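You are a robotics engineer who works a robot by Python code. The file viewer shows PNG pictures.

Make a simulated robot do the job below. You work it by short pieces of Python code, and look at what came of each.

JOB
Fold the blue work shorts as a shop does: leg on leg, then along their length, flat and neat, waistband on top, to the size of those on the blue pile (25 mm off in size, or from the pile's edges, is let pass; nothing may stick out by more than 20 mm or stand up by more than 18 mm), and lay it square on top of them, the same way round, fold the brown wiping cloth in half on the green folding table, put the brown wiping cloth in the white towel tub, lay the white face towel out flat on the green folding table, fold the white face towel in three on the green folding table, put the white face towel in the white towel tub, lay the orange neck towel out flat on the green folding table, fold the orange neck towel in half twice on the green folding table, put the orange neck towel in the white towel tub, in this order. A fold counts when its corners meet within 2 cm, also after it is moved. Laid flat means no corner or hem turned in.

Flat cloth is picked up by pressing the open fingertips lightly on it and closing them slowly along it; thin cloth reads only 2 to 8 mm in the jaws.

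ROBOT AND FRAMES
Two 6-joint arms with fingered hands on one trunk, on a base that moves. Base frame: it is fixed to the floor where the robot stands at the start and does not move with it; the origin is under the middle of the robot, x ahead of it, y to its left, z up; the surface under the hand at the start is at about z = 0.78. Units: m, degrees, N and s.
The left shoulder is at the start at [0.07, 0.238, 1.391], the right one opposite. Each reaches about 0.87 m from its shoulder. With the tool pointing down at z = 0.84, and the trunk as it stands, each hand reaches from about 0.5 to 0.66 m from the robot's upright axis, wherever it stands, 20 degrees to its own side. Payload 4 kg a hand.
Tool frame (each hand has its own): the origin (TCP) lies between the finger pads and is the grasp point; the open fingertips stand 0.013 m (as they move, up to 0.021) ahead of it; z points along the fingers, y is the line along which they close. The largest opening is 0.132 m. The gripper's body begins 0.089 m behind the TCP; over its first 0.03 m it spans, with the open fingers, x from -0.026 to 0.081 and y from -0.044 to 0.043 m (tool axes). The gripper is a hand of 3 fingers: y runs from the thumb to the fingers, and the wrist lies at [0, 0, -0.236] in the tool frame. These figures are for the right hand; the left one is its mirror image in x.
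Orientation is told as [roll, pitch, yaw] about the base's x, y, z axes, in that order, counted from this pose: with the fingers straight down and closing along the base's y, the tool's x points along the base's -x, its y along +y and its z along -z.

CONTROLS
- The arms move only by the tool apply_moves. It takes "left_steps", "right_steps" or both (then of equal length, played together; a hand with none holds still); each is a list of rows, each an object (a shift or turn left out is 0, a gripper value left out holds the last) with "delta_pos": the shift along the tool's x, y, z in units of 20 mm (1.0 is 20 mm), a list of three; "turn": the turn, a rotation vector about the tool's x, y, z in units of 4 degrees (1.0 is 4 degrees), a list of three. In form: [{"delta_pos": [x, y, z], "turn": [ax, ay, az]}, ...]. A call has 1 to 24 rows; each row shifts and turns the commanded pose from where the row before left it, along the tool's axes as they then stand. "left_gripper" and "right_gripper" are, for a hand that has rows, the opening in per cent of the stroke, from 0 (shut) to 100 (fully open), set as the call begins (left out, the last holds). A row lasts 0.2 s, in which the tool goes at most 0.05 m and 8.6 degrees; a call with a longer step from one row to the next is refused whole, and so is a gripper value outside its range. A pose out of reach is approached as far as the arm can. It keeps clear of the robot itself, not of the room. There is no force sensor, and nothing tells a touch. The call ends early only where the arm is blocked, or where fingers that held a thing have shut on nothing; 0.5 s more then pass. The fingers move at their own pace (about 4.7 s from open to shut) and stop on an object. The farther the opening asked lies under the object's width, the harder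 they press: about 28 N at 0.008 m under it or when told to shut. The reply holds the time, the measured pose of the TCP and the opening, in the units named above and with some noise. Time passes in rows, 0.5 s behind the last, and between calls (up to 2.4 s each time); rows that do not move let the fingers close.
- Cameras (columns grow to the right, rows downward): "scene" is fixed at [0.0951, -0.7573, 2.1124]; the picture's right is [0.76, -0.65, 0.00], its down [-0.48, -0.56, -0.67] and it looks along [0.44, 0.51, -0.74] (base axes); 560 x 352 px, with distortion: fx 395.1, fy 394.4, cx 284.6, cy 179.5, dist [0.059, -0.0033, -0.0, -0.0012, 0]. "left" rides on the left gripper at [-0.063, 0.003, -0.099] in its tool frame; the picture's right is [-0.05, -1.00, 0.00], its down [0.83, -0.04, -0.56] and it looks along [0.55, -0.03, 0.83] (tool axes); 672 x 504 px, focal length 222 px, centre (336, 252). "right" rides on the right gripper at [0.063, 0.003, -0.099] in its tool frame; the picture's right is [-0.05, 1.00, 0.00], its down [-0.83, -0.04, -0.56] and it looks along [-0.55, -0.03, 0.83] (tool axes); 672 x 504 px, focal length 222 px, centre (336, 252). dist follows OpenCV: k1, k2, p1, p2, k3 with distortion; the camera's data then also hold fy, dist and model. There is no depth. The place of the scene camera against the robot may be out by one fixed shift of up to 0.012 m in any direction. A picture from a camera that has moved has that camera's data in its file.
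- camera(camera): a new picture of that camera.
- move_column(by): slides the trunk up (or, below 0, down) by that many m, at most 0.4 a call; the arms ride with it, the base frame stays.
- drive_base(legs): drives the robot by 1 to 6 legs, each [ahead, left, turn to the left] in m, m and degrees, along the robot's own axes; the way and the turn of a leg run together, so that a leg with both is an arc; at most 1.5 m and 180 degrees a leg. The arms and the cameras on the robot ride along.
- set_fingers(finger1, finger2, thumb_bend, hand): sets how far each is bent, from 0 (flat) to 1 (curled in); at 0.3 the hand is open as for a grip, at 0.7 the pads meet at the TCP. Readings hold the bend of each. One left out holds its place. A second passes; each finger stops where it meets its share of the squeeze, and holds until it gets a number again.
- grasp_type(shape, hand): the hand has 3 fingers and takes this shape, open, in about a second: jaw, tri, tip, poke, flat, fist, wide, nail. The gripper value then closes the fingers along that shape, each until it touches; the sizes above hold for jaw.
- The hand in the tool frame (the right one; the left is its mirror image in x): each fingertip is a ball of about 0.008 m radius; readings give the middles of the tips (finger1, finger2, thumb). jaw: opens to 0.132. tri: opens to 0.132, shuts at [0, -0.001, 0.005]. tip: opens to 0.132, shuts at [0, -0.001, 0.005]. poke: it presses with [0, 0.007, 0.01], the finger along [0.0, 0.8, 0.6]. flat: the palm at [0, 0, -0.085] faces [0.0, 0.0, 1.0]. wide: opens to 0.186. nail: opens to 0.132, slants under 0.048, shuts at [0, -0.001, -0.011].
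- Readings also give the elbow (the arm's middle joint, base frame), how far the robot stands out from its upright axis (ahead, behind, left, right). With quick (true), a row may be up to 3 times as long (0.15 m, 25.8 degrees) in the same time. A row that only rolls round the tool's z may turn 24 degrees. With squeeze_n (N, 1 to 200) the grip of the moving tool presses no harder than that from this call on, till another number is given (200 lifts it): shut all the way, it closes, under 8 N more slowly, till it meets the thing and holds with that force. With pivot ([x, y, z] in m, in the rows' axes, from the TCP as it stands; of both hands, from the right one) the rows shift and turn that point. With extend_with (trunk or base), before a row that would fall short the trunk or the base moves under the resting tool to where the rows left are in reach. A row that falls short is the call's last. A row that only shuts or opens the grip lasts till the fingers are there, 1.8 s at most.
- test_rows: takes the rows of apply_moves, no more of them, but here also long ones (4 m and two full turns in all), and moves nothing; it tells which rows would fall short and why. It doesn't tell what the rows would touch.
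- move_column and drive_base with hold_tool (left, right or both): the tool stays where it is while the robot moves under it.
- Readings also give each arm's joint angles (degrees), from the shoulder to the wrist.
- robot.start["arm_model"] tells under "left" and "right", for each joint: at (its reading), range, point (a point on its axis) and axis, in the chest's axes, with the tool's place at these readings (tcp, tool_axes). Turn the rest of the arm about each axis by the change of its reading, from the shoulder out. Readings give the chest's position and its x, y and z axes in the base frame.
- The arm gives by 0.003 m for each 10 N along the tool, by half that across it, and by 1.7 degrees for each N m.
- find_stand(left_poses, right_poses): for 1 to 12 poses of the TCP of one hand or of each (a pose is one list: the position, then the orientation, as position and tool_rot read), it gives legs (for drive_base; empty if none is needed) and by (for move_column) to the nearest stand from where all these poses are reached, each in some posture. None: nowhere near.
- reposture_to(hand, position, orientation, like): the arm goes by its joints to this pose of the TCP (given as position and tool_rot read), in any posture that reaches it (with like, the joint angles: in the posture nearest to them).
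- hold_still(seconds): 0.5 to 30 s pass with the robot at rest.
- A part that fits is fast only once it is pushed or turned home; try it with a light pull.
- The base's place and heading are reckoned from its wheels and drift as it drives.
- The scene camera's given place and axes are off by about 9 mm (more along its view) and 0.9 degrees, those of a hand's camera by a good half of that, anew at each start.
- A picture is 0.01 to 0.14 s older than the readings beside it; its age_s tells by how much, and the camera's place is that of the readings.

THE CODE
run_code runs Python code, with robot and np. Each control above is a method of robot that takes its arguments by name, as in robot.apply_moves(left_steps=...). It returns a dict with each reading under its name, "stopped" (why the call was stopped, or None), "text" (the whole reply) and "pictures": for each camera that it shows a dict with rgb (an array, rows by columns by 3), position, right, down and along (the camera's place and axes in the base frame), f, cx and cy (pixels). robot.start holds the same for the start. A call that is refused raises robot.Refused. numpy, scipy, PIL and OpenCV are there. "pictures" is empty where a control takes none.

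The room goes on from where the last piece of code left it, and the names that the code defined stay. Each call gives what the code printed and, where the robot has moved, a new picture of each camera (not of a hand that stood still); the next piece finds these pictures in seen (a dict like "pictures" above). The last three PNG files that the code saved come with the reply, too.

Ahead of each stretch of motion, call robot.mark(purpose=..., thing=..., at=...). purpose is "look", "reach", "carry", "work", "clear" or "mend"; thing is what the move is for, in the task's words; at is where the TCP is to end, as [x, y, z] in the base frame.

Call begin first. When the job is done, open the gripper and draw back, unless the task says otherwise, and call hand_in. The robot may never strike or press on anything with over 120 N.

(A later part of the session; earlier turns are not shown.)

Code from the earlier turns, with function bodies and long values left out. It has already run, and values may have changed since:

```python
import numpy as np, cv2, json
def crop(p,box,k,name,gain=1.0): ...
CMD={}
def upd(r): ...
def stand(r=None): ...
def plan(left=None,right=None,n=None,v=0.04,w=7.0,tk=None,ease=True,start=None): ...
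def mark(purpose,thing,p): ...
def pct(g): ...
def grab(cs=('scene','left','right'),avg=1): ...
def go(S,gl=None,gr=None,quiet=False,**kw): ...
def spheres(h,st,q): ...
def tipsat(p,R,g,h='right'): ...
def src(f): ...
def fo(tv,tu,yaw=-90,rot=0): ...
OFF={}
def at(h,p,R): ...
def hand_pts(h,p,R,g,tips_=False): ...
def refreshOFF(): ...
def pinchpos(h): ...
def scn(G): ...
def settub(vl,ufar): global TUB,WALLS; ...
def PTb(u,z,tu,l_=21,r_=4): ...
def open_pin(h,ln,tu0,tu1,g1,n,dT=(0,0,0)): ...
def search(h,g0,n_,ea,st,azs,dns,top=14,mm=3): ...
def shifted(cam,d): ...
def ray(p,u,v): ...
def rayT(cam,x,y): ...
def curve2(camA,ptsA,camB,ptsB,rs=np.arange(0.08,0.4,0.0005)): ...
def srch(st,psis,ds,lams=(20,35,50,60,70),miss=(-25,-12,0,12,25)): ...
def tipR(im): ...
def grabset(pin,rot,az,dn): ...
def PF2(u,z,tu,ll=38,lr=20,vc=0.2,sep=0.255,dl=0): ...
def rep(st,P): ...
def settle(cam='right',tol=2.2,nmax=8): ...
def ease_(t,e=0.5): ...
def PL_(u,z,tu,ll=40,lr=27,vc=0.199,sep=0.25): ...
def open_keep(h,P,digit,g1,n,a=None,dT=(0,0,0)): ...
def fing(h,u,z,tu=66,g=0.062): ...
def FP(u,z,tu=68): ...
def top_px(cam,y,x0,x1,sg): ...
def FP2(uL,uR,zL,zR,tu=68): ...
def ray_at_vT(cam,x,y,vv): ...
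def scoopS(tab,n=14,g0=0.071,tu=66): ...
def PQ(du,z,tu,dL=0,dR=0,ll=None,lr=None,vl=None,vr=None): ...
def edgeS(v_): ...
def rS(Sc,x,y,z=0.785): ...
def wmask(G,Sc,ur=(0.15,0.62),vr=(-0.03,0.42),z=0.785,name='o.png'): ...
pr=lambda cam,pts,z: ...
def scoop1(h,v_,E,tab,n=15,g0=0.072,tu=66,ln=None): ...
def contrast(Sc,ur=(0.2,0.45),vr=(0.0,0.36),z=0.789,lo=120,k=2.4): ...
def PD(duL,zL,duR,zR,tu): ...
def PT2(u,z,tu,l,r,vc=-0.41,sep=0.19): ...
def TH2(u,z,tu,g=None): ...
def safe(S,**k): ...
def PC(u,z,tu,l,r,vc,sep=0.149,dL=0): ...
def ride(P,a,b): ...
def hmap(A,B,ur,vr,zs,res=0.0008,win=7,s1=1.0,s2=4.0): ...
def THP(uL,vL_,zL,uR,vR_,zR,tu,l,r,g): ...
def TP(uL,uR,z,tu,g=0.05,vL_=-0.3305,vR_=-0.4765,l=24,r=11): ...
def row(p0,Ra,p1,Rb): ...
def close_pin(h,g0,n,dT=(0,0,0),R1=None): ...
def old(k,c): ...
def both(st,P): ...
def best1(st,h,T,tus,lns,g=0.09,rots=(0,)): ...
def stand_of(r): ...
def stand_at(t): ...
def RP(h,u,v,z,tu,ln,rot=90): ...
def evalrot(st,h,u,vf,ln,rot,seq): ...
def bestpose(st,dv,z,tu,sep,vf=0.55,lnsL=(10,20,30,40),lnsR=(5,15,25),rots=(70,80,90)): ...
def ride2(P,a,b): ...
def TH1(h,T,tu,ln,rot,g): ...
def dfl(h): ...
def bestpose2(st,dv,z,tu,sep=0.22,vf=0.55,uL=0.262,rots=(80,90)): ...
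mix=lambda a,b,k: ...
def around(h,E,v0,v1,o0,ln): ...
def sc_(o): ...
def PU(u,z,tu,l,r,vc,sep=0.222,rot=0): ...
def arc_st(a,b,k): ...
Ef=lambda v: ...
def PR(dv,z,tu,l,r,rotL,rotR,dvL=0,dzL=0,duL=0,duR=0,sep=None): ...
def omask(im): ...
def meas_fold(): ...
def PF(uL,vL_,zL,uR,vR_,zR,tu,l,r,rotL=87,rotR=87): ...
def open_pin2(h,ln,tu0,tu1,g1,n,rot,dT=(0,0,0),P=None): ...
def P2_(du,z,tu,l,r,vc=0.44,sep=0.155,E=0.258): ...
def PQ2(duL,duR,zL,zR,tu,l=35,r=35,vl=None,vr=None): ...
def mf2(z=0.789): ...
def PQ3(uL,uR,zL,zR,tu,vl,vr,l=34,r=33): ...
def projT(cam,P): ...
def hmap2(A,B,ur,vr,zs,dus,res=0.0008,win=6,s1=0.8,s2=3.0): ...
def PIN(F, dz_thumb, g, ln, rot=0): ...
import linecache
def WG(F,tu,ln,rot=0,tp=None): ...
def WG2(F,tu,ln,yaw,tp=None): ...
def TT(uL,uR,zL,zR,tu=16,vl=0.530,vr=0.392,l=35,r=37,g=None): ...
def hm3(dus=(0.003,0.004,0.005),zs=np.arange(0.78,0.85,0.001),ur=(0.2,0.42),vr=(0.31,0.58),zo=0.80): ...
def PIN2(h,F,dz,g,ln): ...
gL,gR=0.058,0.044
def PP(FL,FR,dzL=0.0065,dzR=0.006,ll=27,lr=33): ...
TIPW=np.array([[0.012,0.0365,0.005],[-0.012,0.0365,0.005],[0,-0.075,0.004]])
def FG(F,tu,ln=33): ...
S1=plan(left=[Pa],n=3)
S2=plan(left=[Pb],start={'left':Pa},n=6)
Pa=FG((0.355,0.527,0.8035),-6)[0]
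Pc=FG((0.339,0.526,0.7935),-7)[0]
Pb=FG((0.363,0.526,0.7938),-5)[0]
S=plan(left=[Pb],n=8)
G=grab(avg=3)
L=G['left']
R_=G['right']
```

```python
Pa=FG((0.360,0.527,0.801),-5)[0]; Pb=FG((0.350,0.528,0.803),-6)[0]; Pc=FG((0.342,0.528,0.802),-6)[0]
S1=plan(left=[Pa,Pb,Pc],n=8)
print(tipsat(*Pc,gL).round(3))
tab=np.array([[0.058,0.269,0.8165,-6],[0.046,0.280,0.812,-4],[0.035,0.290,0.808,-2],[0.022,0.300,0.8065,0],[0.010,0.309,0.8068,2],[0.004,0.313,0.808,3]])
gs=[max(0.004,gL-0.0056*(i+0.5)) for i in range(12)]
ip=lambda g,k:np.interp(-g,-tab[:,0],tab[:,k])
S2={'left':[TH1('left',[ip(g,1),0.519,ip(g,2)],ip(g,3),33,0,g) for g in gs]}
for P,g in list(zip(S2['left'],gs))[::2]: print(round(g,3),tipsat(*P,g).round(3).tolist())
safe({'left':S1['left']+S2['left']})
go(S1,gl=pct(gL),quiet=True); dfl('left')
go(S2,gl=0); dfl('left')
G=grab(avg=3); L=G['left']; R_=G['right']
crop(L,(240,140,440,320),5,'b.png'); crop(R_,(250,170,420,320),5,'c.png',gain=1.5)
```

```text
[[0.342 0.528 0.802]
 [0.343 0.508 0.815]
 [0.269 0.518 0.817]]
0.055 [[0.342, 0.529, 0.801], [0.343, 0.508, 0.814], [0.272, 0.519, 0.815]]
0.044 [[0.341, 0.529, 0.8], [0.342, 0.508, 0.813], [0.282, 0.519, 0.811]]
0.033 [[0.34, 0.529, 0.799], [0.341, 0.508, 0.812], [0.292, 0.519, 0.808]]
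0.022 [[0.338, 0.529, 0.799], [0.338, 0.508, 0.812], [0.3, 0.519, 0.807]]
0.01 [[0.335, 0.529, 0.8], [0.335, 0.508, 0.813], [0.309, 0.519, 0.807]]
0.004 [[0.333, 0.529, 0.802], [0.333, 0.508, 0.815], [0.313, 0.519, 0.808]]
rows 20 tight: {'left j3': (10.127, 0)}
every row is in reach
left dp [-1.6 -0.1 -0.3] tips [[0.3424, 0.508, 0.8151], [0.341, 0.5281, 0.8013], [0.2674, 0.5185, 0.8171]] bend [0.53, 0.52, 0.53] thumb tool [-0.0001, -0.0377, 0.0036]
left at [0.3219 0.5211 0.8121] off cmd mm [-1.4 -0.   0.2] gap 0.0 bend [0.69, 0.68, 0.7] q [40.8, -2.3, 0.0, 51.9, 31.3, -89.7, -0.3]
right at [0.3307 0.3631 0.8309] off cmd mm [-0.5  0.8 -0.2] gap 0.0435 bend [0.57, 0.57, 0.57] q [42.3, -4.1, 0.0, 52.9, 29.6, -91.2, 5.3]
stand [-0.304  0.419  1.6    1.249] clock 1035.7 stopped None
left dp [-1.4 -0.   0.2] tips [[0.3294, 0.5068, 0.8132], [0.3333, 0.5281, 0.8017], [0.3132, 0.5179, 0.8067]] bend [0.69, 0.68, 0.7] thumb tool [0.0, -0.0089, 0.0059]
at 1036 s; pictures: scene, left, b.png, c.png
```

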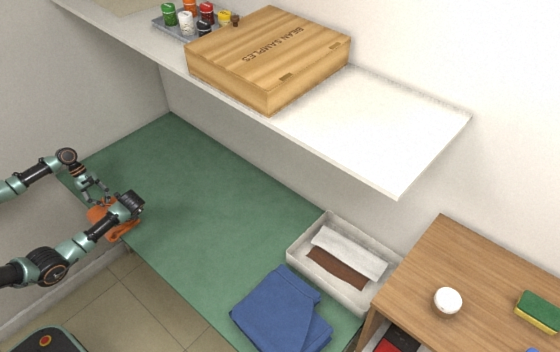

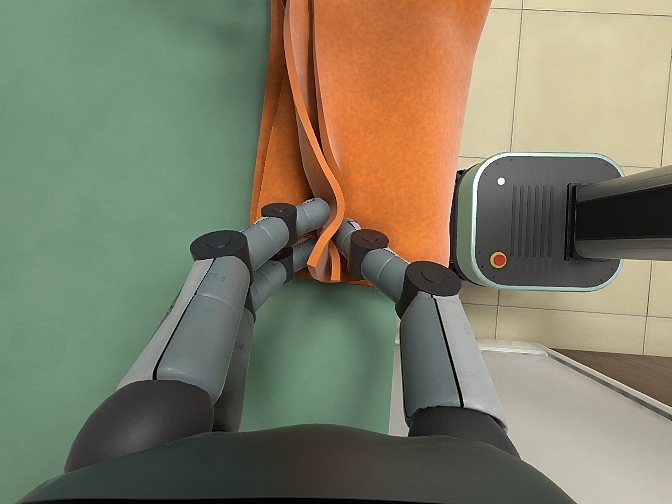

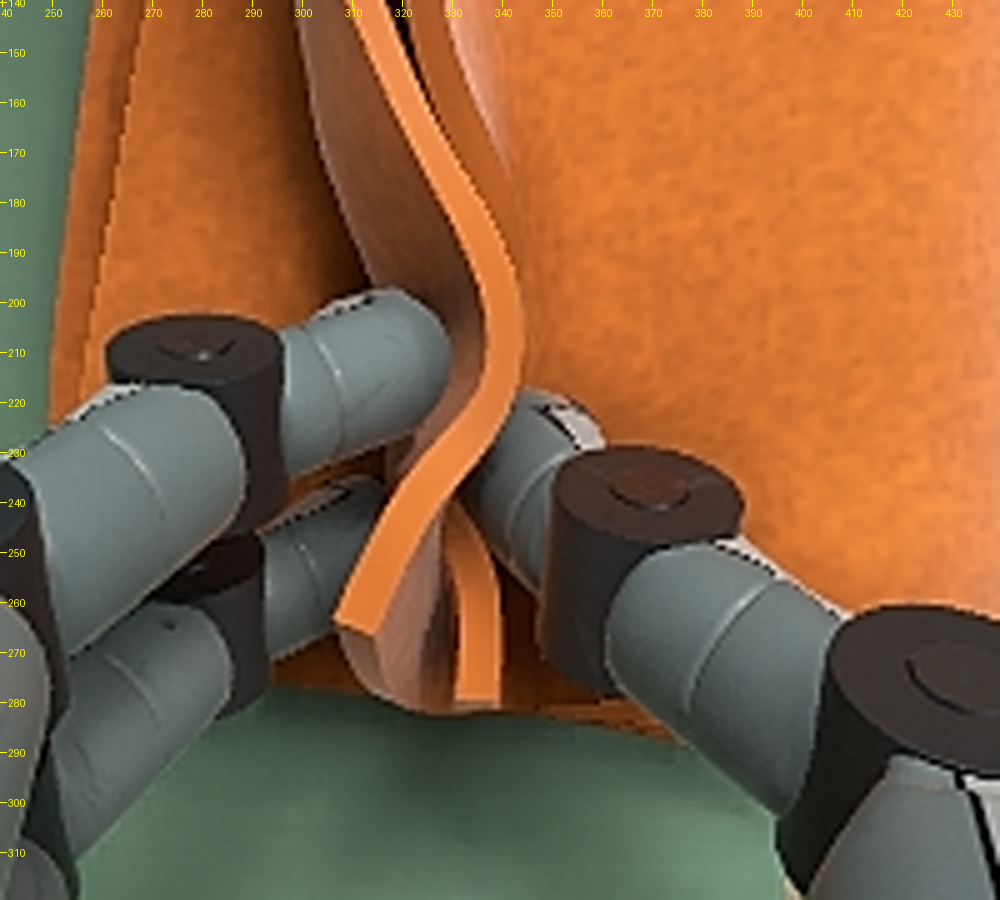

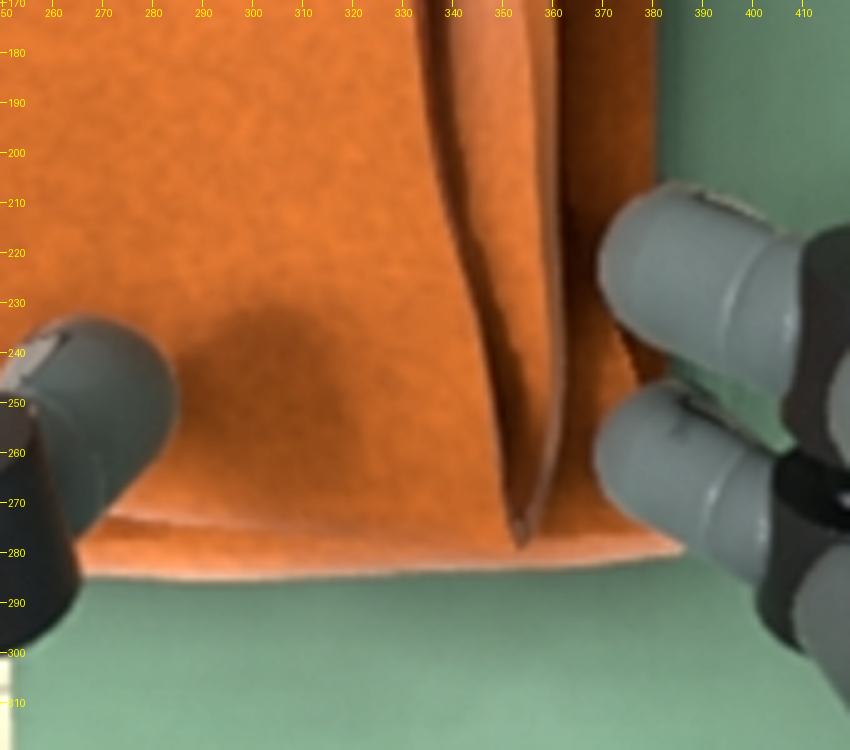

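```python
refreshOFF(); print(pinchpos('left'), OFF)
print('A',pr(L,[(249,220),(256,150),(268,20)],0.786),'B',pr(L,[(256,220),(266,150),(278,60)],0.792))
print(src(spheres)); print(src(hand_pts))
g_=0.024
for tuL,lL in ((30,38),(40,42)):
  Pl=at('left',[0.272,0.522,0.878],fo(-lL,tuL))
  for lr in (40,50,58):
    for tu in (15,25):
      out=[]
      for u in (0.342,0.37):
        P={'left':Pl,'right':TH1('right',[u,0.524,0.795],tu,lr,0,g_)}
        A,ra=hand_pts('left',*Pl,0.004); B,rb=hand_pts('right',*P['right'],g_)
        d=float((np.linalg.norm(A[:,None]-B[None],axis=-1)-ra[:,None]-rb[None]).min())
        out.append((both(stand(),P),round(d,3),round(float((B[:,2]-rb).min()),3)))
      print(tuL,lL,lr,tu,out,tipsat(*P['right'],g_)[:,2].round(3))
```

```text
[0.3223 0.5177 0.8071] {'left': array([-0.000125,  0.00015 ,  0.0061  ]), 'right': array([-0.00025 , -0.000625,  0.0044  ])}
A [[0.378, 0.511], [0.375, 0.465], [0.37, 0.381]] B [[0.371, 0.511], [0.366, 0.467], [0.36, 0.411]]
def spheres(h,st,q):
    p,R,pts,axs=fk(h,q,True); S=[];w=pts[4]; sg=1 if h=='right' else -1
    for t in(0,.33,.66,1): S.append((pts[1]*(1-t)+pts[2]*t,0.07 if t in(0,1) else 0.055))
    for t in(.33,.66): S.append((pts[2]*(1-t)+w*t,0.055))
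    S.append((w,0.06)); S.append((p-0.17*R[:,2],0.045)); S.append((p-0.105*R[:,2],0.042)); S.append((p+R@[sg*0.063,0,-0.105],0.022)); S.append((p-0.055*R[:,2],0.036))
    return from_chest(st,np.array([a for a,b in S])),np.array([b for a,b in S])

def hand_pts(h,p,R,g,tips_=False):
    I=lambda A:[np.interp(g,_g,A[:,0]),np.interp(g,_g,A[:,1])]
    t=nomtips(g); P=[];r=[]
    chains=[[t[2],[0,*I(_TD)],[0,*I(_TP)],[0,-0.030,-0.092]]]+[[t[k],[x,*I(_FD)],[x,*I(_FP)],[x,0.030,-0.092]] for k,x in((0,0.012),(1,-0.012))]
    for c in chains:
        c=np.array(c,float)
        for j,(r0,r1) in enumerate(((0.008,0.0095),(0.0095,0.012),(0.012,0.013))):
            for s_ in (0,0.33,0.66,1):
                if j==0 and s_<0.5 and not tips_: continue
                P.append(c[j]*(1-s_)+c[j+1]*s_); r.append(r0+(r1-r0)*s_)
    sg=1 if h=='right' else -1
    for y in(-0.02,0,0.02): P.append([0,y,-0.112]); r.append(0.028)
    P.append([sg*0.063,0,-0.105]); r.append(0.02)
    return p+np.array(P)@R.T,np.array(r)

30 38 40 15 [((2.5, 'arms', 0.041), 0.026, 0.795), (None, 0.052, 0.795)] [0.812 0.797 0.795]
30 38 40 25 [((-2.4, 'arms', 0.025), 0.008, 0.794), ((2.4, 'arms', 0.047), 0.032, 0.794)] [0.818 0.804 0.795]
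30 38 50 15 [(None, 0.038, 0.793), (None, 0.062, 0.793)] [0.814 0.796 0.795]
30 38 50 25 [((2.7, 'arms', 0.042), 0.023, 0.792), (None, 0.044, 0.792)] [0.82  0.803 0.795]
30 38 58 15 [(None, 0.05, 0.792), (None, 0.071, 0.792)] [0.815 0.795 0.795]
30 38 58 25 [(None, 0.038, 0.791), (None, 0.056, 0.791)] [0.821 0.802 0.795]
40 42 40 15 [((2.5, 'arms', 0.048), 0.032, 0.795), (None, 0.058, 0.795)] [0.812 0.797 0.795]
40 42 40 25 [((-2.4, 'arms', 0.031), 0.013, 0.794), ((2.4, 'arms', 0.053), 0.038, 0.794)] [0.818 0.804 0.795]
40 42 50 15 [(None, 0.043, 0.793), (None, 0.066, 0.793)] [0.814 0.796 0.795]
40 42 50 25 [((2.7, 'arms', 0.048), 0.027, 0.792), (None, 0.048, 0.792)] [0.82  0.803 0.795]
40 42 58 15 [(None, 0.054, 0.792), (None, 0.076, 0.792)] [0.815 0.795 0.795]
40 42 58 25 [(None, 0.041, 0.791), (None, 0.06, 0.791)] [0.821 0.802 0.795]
at 1036 s; pictures: none, as the robot has not moved
```

```python
Pl=at('left',[0.262,0.528,0.876],fo(-40,35))
sets=[{'left':Pl,'right':TH1('right',[0.342,0.524,0.795],20,45,0,g_)},{'left':Pl,'right':TH1('right',[0.37,0.524,0.795],20,45,0,g_)},
      {'left':at('left',[0.345,0.52,0.812],fo(-35,3)),'right':at('right',[0.338,0.368,0.812],fo(33,3))},
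      {'left':at('left',[0.30,0.52,0.85],fo(-38,20)),'right':PIN2('right',(0.362,0.357,0.804),0.006,0.044,33)[0]}]
res=[]
for du in (0,0.02,0.04,0.06):
  for dv in (0,0.03,0.06):
    for hd in (1.6,4,7):
      st=np.array([-0.304+du,0.419+dv,hd,1.249]); o=[both(st,P) for P in sets]
      if all(x is not None for x in o): res.append((min(x[0] for x in o),du,dv,hd,[x[0] for x in o],min(x[2] for x in o)))
for r_ in sorted(res,reverse=True)[:10]: print(r_)
print([both(stand(),P) for P in sets])
```

```text
(3.2, 0, 0.03, 4, [3.2, 3.2, 6.6, 4.4], 0.055)
(2.8, 0.02, 0.03, 4, [2.8, 3.0, 10.2, 2.8], 0.055)
(2.3, 0.02, 0, 7, [2.3, 4.4, 11.3, 4.1], 0.055)
(1.2, 0.02, 0.03, 1.6, [1.2, 5.1, 11.9, 5.4], 0.055)
(0.4, 0.04, 0.03, 4, [0.4, 2.7, 8.3, 1.4], 0.055)
(0.4, 0.02, 0, 4, [0.4, 4.3, 12.9, 7.3], 0.055)
(0.3, 0.02, 0.06, 1.6, [0.3, 0.3, 9.0, 0.8], 0.052)
(-0.2, 0.04, 0, 7, [-0.2, 3.3, 9.2, 2.7], 0.055)
(-0.4, 0.04, 0.06, 1.6, [-0.4, -0.4, 7.0, -0.3], 0.052)
(-1.0, 0.02, 0, 1.6, [-1.0, 3.8, 10.8, 10.0], 0.055)
[(2.1, 'arms', 0.055), None, (12.6, 'lleftwall', 0.112), (11.1, 'lleftwall', 0.109)]
at 1036 s; pictures: none, as the robot has not moved
```

```python
def hh(Pl,gl,Pr,gr):
    A,ra=hand_pts('left',*Pl,gl,True); B,rb=hand_pts('right',*Pr,gr,True)
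    return round(float((np.linalg.norm(A[:,None]-B[None],axis=-1)-ra[:,None]-rb[None]).min()),3)
PlA=at('left',[0.305,0.517,0.835],fo(-36,15)); PlB=at('left',[0.258,0.510,0.864],fo(-40,38))
g_=0.024
PrA=TH1('right',[0.345,0.385,0.865],12,36,0,0.035); PrB=TH1('right',[0.366,0.46,0.845],19,42,0,g_); PrC=TH1('right',[0.352,0.512,0.815],19,46,0,g_); PrD=TH1('right',[0.345,0.517,0.804],19,46,0,g_)
PrE=TH1('right',[0.343,0.517,0.794],19,46,0,g_); PrF=TH1('right',[0.367,0.517,0.794],27,44,0,g_)
for Pr in (PrA,PrB,PrC,PrD,PrE,PrF): print(both(stand(),{'left':PlB,'right':Pr}),hh(PlB,0.004,Pr,g_),rep(stand(),{'right':Pr}),tipsat(*Pr,g_)[:,2].round(3))
S=plan(left=[PlA,PlB],v=0.014); print(len(S['left'])); safe(S)
```

```text
(9.1, 'lleftwall', 0.112) 0.132 r:[44, -5, 55, 31, -85, 2] m11 [0.881 0.867 0.866]
(6.8, 'lleftwall', 0.112) 0.082 r:[45, -10, 44, 34, -70, -6] m6 [0.865 0.85  0.845]
(4.2, 'arms', 0.072) 0.049 r:[48, -14, 31, 39, -61, -12] m4 [0.836 0.819 0.815]
(3.3, 'arms', 0.061) 0.046 r:[46, -14, 31, 39, -59, -13] m3 [0.825 0.808 0.804]
(3.7, 'arms', 0.058) 0.042 r:[47, -14, 28, 40, -58, -15] m3 [0.815 0.798 0.794]
(3.3, 'arms', 0.061) 0.046 r:[48, -14, 27, 40, -51, -20] m3 [0.819 0.804 0.794]
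9
rows 9 tight: {'left j2': (8.744, 5)}
every row is in reach
at 1036 s; pictures: scene
```

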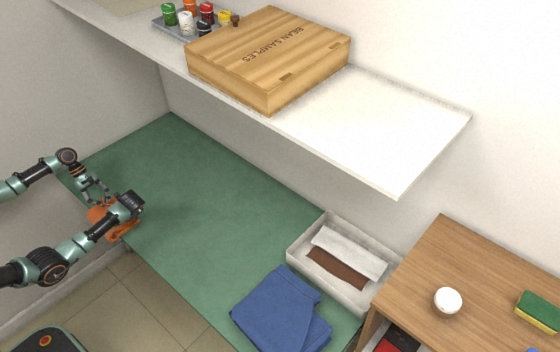

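```python
p,R=CMD['right']; Pr0=(p+[0.004,0.002,0.026],R)
S=plan(left=[PlA,PlB],right=[Pr0,PrA],n=11); safe(S)
mark('mend','orange neck towel: even the inner ply',PrE[0])
go(S,gr=pct(g_),quiet=True); dfl('left'); dfl('right')
G=grab(avg=3); L=G['left']; R_=G['right']
mf2(0.79); crop(G['scene'],(70,180,160,260),10,'b.png',gain=1.2)
```

```text
rows 11 tight: {'left j2': (8.682, 6), 'right j2': (11.767, 10)}
every row is in reach
left dp [-0.9 -0.4 -0.8] tips [[0.258, 0.5013, 0.8731], [0.2678, 0.5198, 0.8624], [0.2517, 0.5109, 0.8611]] bend [0.7, 0.7, 0.7] thumb tool [-0.0002, -0.0054, 0.004]
right dp [-1.   1.  -0.1] tips [[0.3881, 0.3963, 0.8813], [0.3909, 0.3768, 0.8669], [0.3486, 0.3867, 0.8663]] bend [0.63, 0.63, 0.63] thumb tool [0.0007, -0.0212, 0.0042]
at 1039 s; pictures: scene, right, left, a.png, b.png
```

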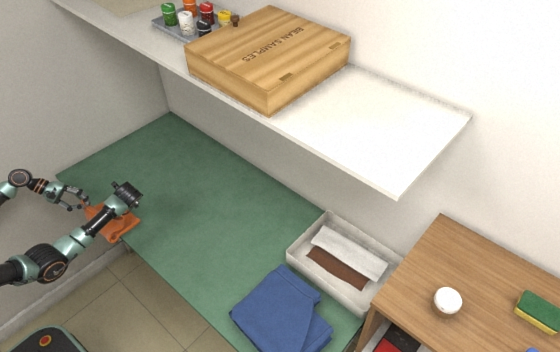

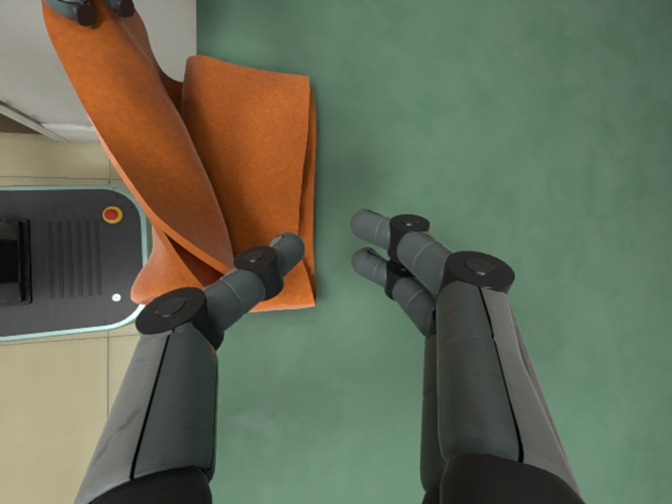

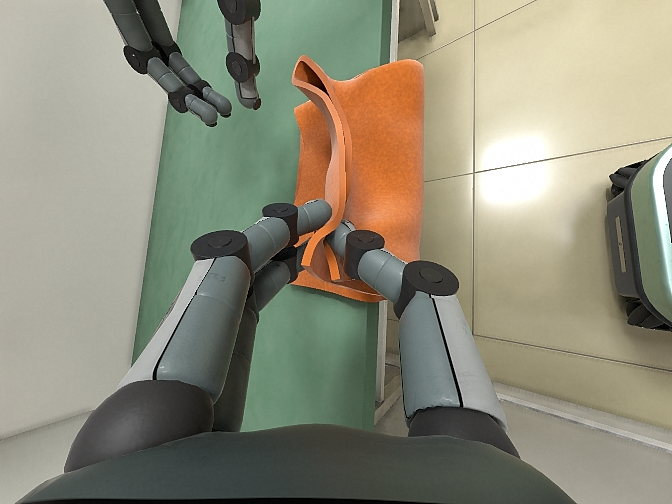

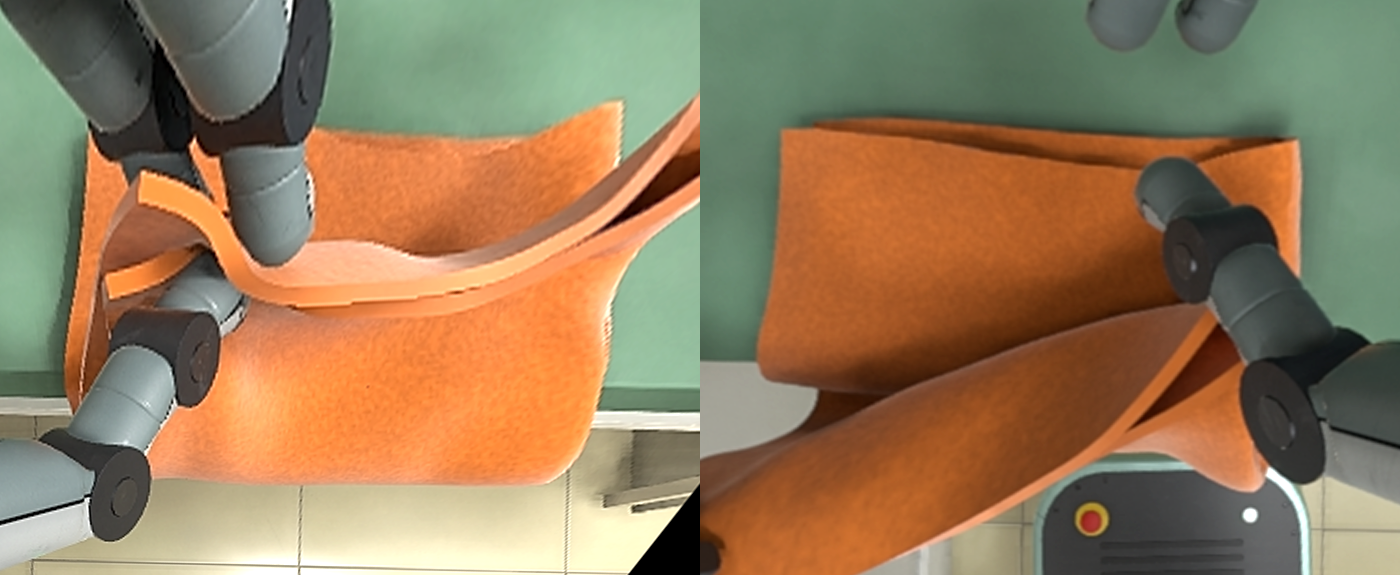

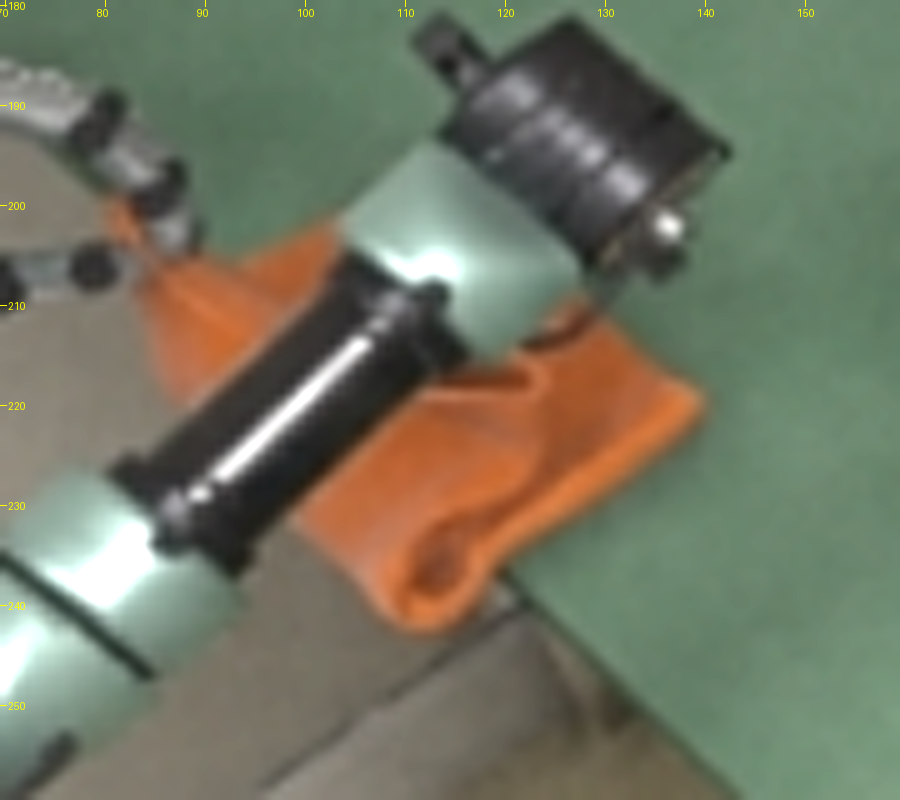

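```python
crop(R_,(270,50,350,130),8,'c.png',gain=1.4)
S1=plan(right=[PrB,PrC,PrD],v=0.028); S2=plan(right=[PrE],start={'right':PrD},n=3)
S={'right':S1['right']+S2['right']}; safe(S)
go(S,quiet=True); dfl('right')
G=grab(avg=3); L=G['left']; R_=G['right']
mf2(0.79); crop(R_,(220,150,400,310),5,'b.png',gain=1.4)
```

```text
rows 11 tight: {'right j2': (3.465, 7)}
every row is in reach
right dp [-0.5  1.8  0.9] tips [[0.3785, 0.5277, 0.8165], [0.3842, 0.5111, 0.7995], [0.3433, 0.518, 0.7948]] bend [0.63, 0.63, 0.63] thumb tool [-0.0008, -0.0198, 0.0037]
at 1042 s; pictures: scene, right, c.png, a.png, b.png
```

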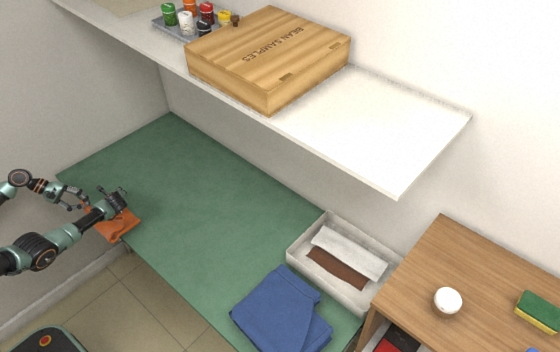

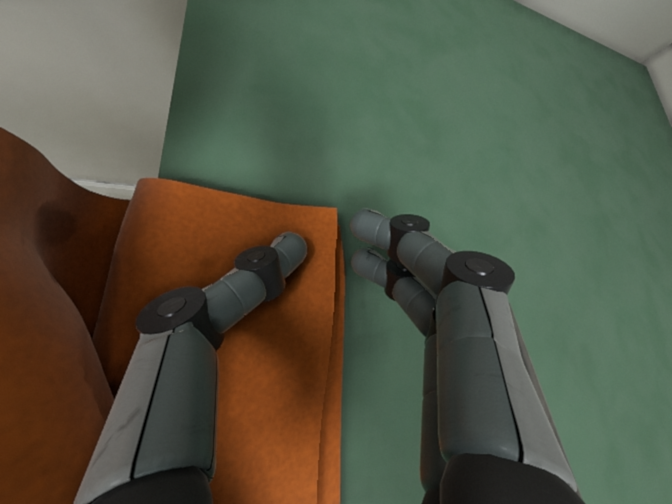

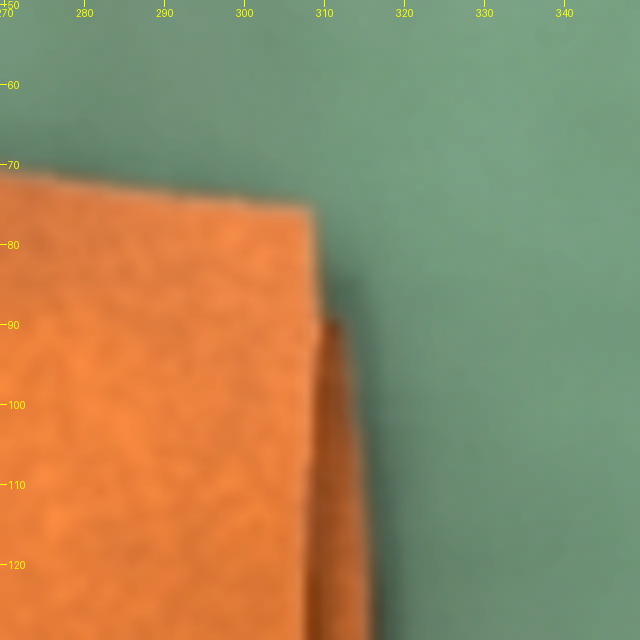

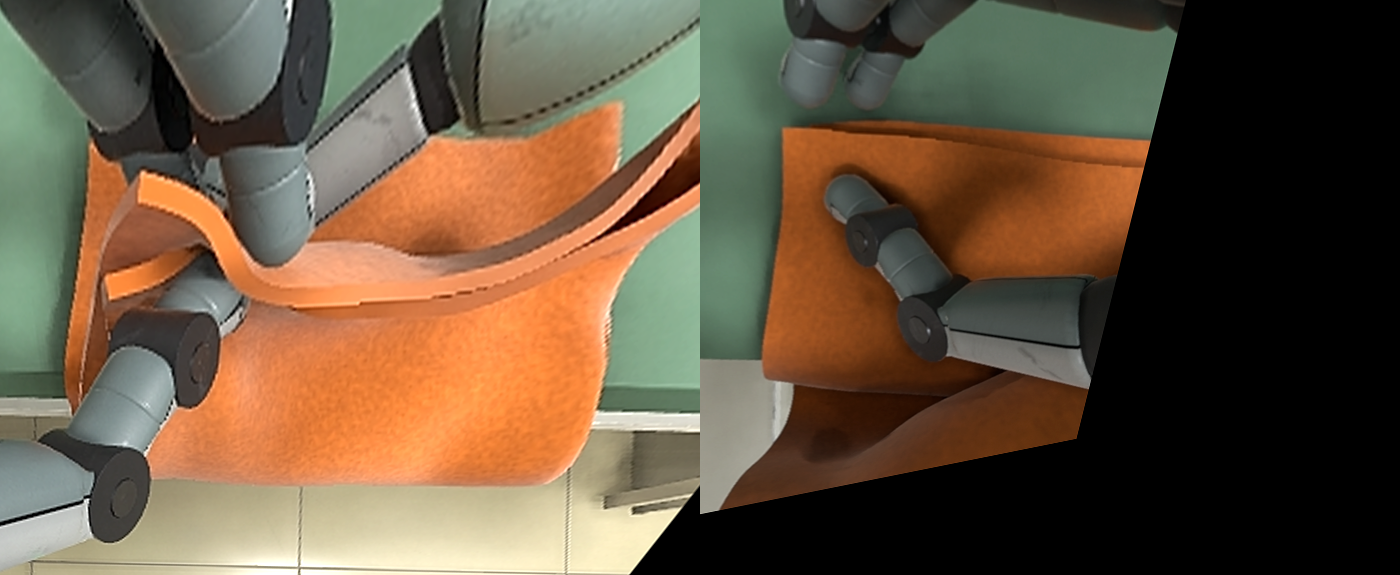

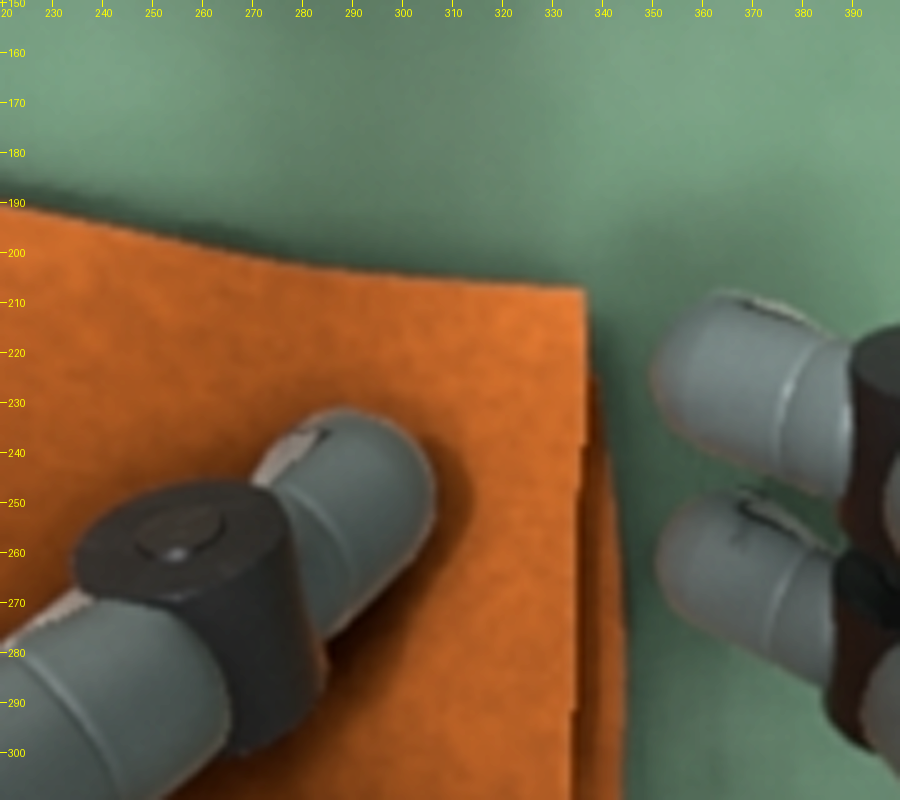

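```python
PrF=TH1('right',[0.365,0.513,0.7938],26,44,0,g_)
S=plan(right=[PrF],n=8); safe(S)
go(S,quiet=True); dfl('right')
G=grab(avg=3); L=G['left']; R_=G['right']
mf2(0.79); crop(R_,(220,150,400,310),5,'b.png',gain=1.4)
```

```text
rows 8 tight: {'right j2': (3.841, 6)}
every row is in reach
right dp [-2.3  1.6  1.1] tips [[0.396, 0.5238, 0.8203], [0.4034, 0.5066, 0.8045], [0.3634, 0.5138, 0.7951]] bend [0.63, 0.63, 0.63] thumb tool [-0.0008, -0.0198, 0.0037]
at 1044 s; pictures: scene, right, a.png, b.png
```

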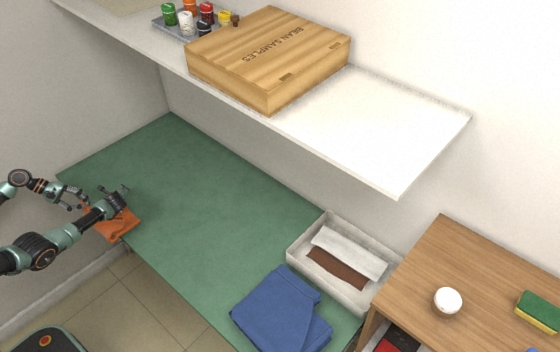

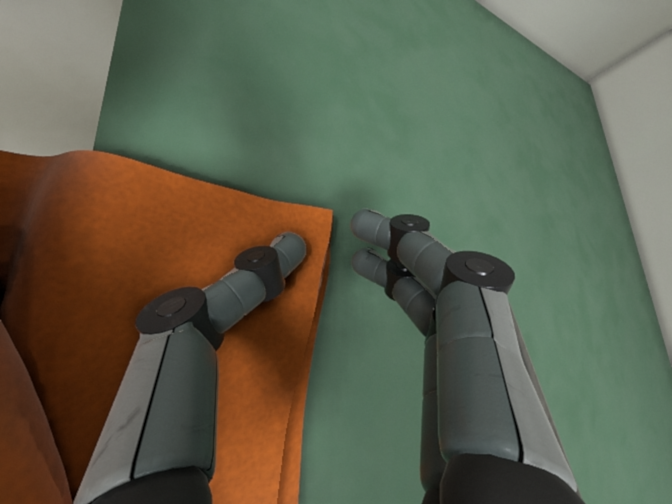

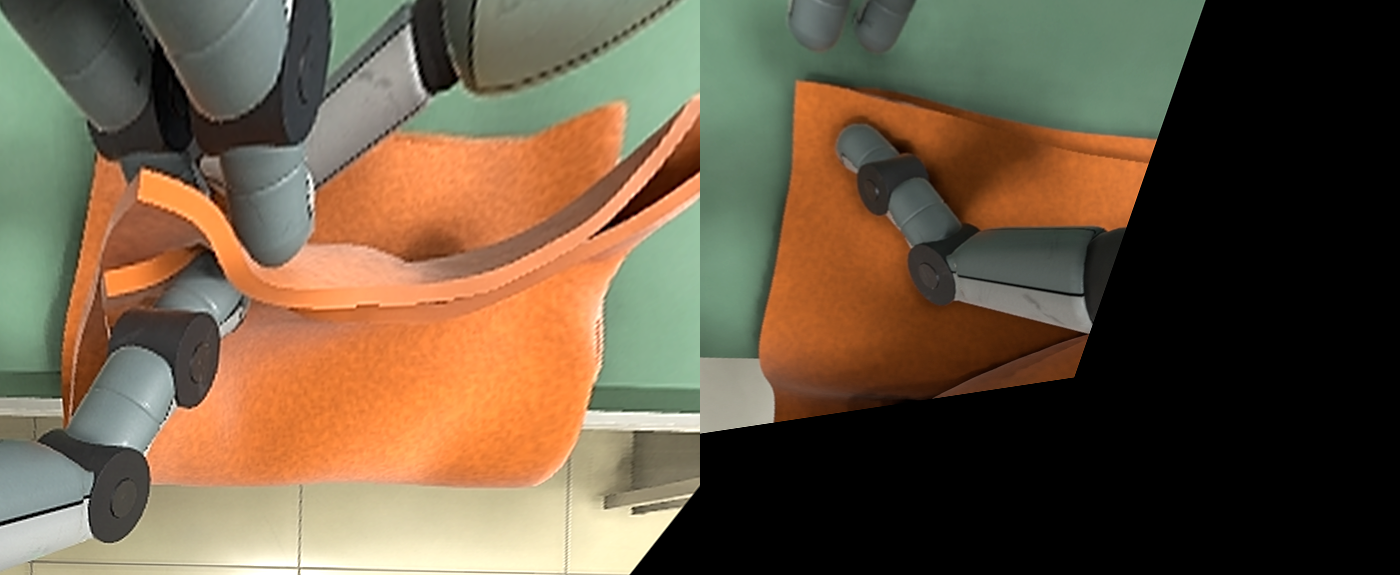

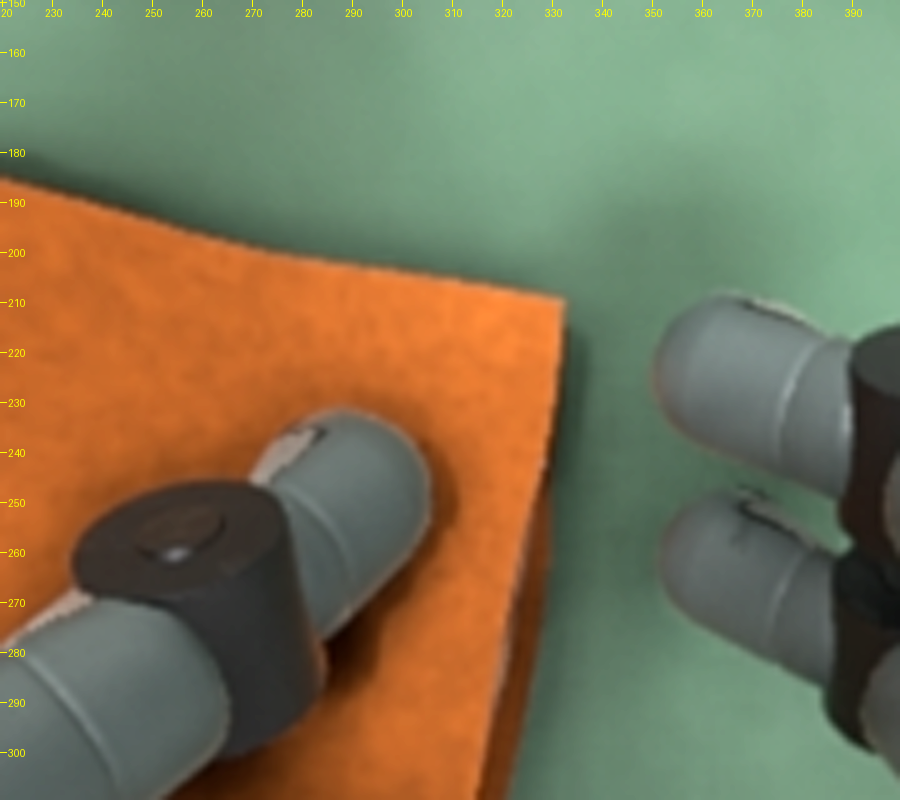

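```python
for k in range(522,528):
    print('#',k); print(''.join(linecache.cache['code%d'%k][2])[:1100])
print('B',pr(R_,[(332.5,209.5),(325,255),(315,308)],0.792),'A',pr(R_,[(329.5,250),(328,275),(322,308)],0.786))
```

```text
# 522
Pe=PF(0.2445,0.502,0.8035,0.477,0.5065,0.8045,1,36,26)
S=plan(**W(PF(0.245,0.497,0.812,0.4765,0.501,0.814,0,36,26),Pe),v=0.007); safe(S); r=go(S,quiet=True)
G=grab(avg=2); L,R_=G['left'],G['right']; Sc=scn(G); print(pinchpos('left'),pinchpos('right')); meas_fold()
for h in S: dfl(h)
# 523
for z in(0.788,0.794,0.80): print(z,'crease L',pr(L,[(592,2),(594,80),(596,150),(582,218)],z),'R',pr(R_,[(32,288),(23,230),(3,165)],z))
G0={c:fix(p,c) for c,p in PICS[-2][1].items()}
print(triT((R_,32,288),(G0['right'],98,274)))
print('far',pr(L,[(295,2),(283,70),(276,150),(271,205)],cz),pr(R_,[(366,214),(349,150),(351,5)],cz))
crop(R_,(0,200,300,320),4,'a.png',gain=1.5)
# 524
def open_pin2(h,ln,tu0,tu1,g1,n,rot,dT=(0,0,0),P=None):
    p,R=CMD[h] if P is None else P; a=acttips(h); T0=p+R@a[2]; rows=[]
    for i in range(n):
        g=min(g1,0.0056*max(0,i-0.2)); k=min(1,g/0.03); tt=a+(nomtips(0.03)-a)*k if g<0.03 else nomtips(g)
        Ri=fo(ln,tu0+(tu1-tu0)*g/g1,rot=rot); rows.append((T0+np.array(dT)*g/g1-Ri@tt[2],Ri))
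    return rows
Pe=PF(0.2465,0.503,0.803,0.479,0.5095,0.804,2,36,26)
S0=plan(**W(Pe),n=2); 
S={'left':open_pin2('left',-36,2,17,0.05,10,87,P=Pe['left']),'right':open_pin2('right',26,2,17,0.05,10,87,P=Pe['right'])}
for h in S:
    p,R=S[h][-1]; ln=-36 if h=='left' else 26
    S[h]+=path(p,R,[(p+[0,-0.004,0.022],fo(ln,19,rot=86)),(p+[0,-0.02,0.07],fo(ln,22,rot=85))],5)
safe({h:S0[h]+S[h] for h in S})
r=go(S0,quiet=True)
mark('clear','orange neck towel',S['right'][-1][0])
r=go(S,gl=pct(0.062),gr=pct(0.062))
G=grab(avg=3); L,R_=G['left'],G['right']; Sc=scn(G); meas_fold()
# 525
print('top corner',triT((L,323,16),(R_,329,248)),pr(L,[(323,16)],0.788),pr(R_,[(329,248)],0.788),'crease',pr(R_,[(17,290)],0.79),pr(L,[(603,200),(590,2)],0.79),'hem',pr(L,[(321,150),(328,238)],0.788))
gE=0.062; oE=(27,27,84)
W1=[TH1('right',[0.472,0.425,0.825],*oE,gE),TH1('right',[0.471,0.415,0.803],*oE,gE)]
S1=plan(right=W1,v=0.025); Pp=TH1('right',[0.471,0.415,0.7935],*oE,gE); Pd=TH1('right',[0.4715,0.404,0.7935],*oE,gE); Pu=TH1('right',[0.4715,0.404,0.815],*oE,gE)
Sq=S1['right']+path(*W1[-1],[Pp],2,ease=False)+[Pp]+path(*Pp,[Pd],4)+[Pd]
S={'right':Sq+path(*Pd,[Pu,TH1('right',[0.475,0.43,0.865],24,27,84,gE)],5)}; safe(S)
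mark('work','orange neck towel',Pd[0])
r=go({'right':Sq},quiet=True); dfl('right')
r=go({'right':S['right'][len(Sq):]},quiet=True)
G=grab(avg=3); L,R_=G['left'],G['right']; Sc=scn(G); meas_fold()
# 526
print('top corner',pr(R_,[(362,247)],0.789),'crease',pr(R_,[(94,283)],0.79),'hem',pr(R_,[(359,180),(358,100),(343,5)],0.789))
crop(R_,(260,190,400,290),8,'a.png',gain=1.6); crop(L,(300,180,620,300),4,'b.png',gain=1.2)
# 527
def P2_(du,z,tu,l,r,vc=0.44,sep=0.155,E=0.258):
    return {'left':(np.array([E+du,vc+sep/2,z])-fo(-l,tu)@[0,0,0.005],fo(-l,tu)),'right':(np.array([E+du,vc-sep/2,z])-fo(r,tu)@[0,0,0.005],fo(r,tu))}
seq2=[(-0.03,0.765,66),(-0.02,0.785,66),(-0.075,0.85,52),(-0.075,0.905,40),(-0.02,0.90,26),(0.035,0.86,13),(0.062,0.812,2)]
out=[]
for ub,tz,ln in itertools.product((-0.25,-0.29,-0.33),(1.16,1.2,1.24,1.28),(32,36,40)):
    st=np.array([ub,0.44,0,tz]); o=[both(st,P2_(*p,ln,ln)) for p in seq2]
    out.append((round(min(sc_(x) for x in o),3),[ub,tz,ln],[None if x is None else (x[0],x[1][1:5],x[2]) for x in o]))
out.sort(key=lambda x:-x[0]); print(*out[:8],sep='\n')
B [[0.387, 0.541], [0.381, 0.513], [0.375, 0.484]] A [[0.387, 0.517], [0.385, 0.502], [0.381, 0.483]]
at 1044 s; pictures: none, as the robot has not moved
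```

```python
Pa=TH1('right',[0.3655,0.513,0.7950],26.5,44,0,g_); Pb=TH1('right',[0.375,0.511,0.7950],29,43,0,g_)
S1=plan(right=[Pa],n=2); S2=plan(right=[Pb],start={'right':Pa},n=5); S={'right':S1['right']+S2['right']}; safe(S)
go(S,quiet=True); dfl('right')
G=grab(avg=3); L=G['left']; R_=G['right']
mf2(0.79); crop(R_,(220,150,400,350),5,'b.png',gain=1.4)
```

```text
rows 7 tight: {'right j2': (3.753, 1), 'right j3': (11.615, 6)}
every row is in reach
right dp [-1.5  1.8  0.3] tips [[0.4055, 0.5221, 0.8222], [0.4136, 0.5047, 0.8073], [0.3735, 0.5129, 0.7953]] bend [0.63, 0.63, 0.62] thumb tool [0.0, -0.0205, 0.0042]
at 1045 s; pictures: scene, right, a.png, b.png
```

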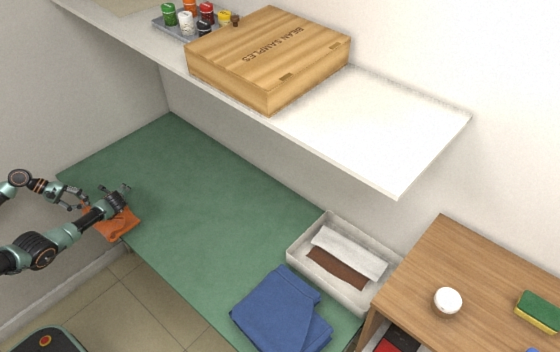

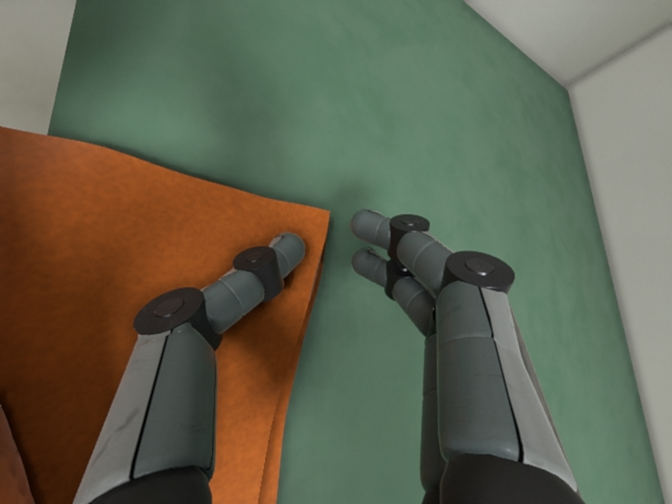

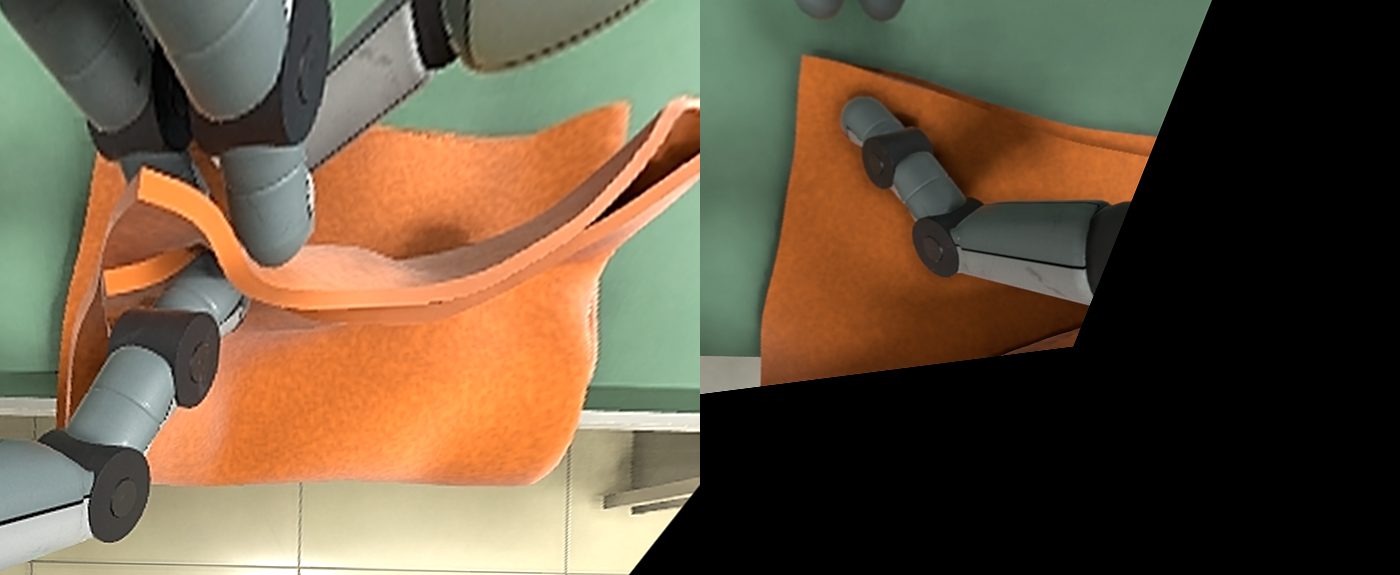

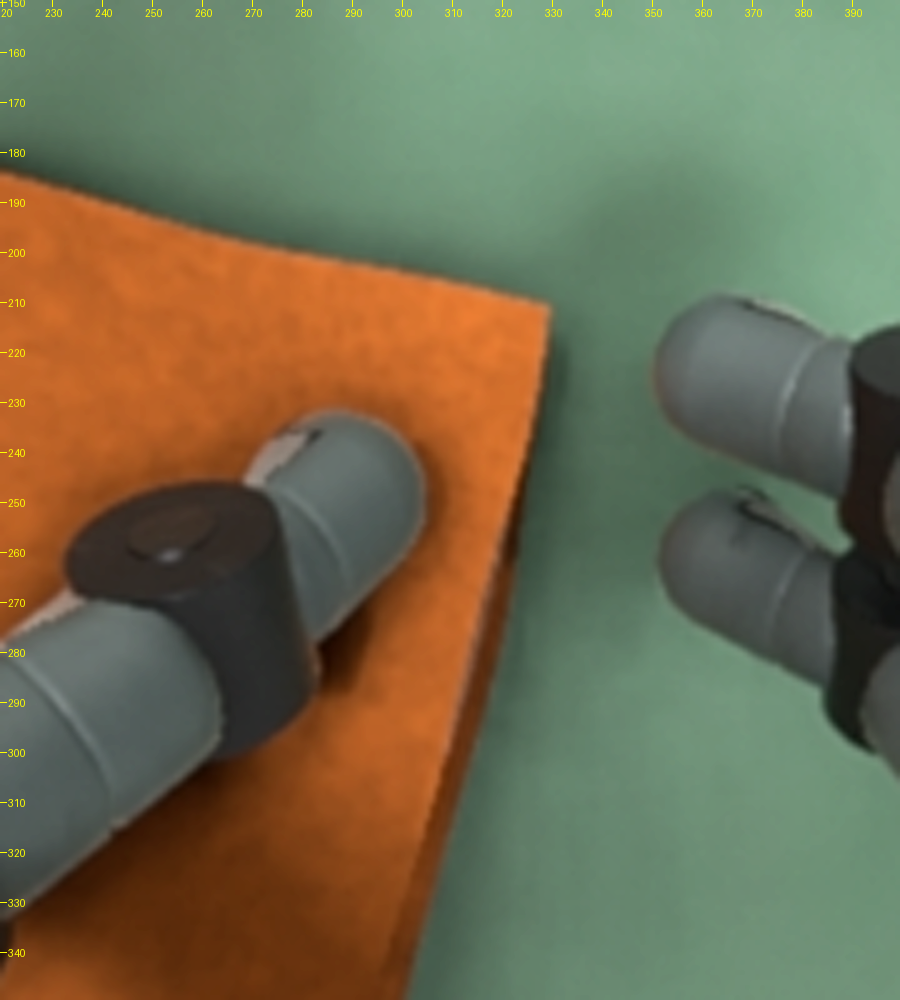

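```python
Pa=TH1('right',[0.375,0.511,0.803],29,43,0,g_); Pb=TH1('right',[0.385,0.490,0.83],29,42,0,g_)
S=plan(right=[Pa,Pb],n=6); safe(S)
go(S,quiet=True); dfl('right')
G=grab(avg=3); L=G['left']; R_=G['right']
mf2(0.79); crop(R_,(220,130,400,330),5,'b.png',gain=1.5)
```

```text
rows 6 tight: {'right j2': (2.788, 2)}
every row is in reach
right dp [-1.   1.  -0.4] tips [[0.4159, 0.5004, 0.8565], [0.424, 0.4827, 0.8418], [0.3841, 0.4912, 0.8294]] bend [0.63, 0.63, 0.62] thumb tool [0.0, -0.0205, 0.0042]
at 1047 s; pictures: scene, right, a.png, b.png
```

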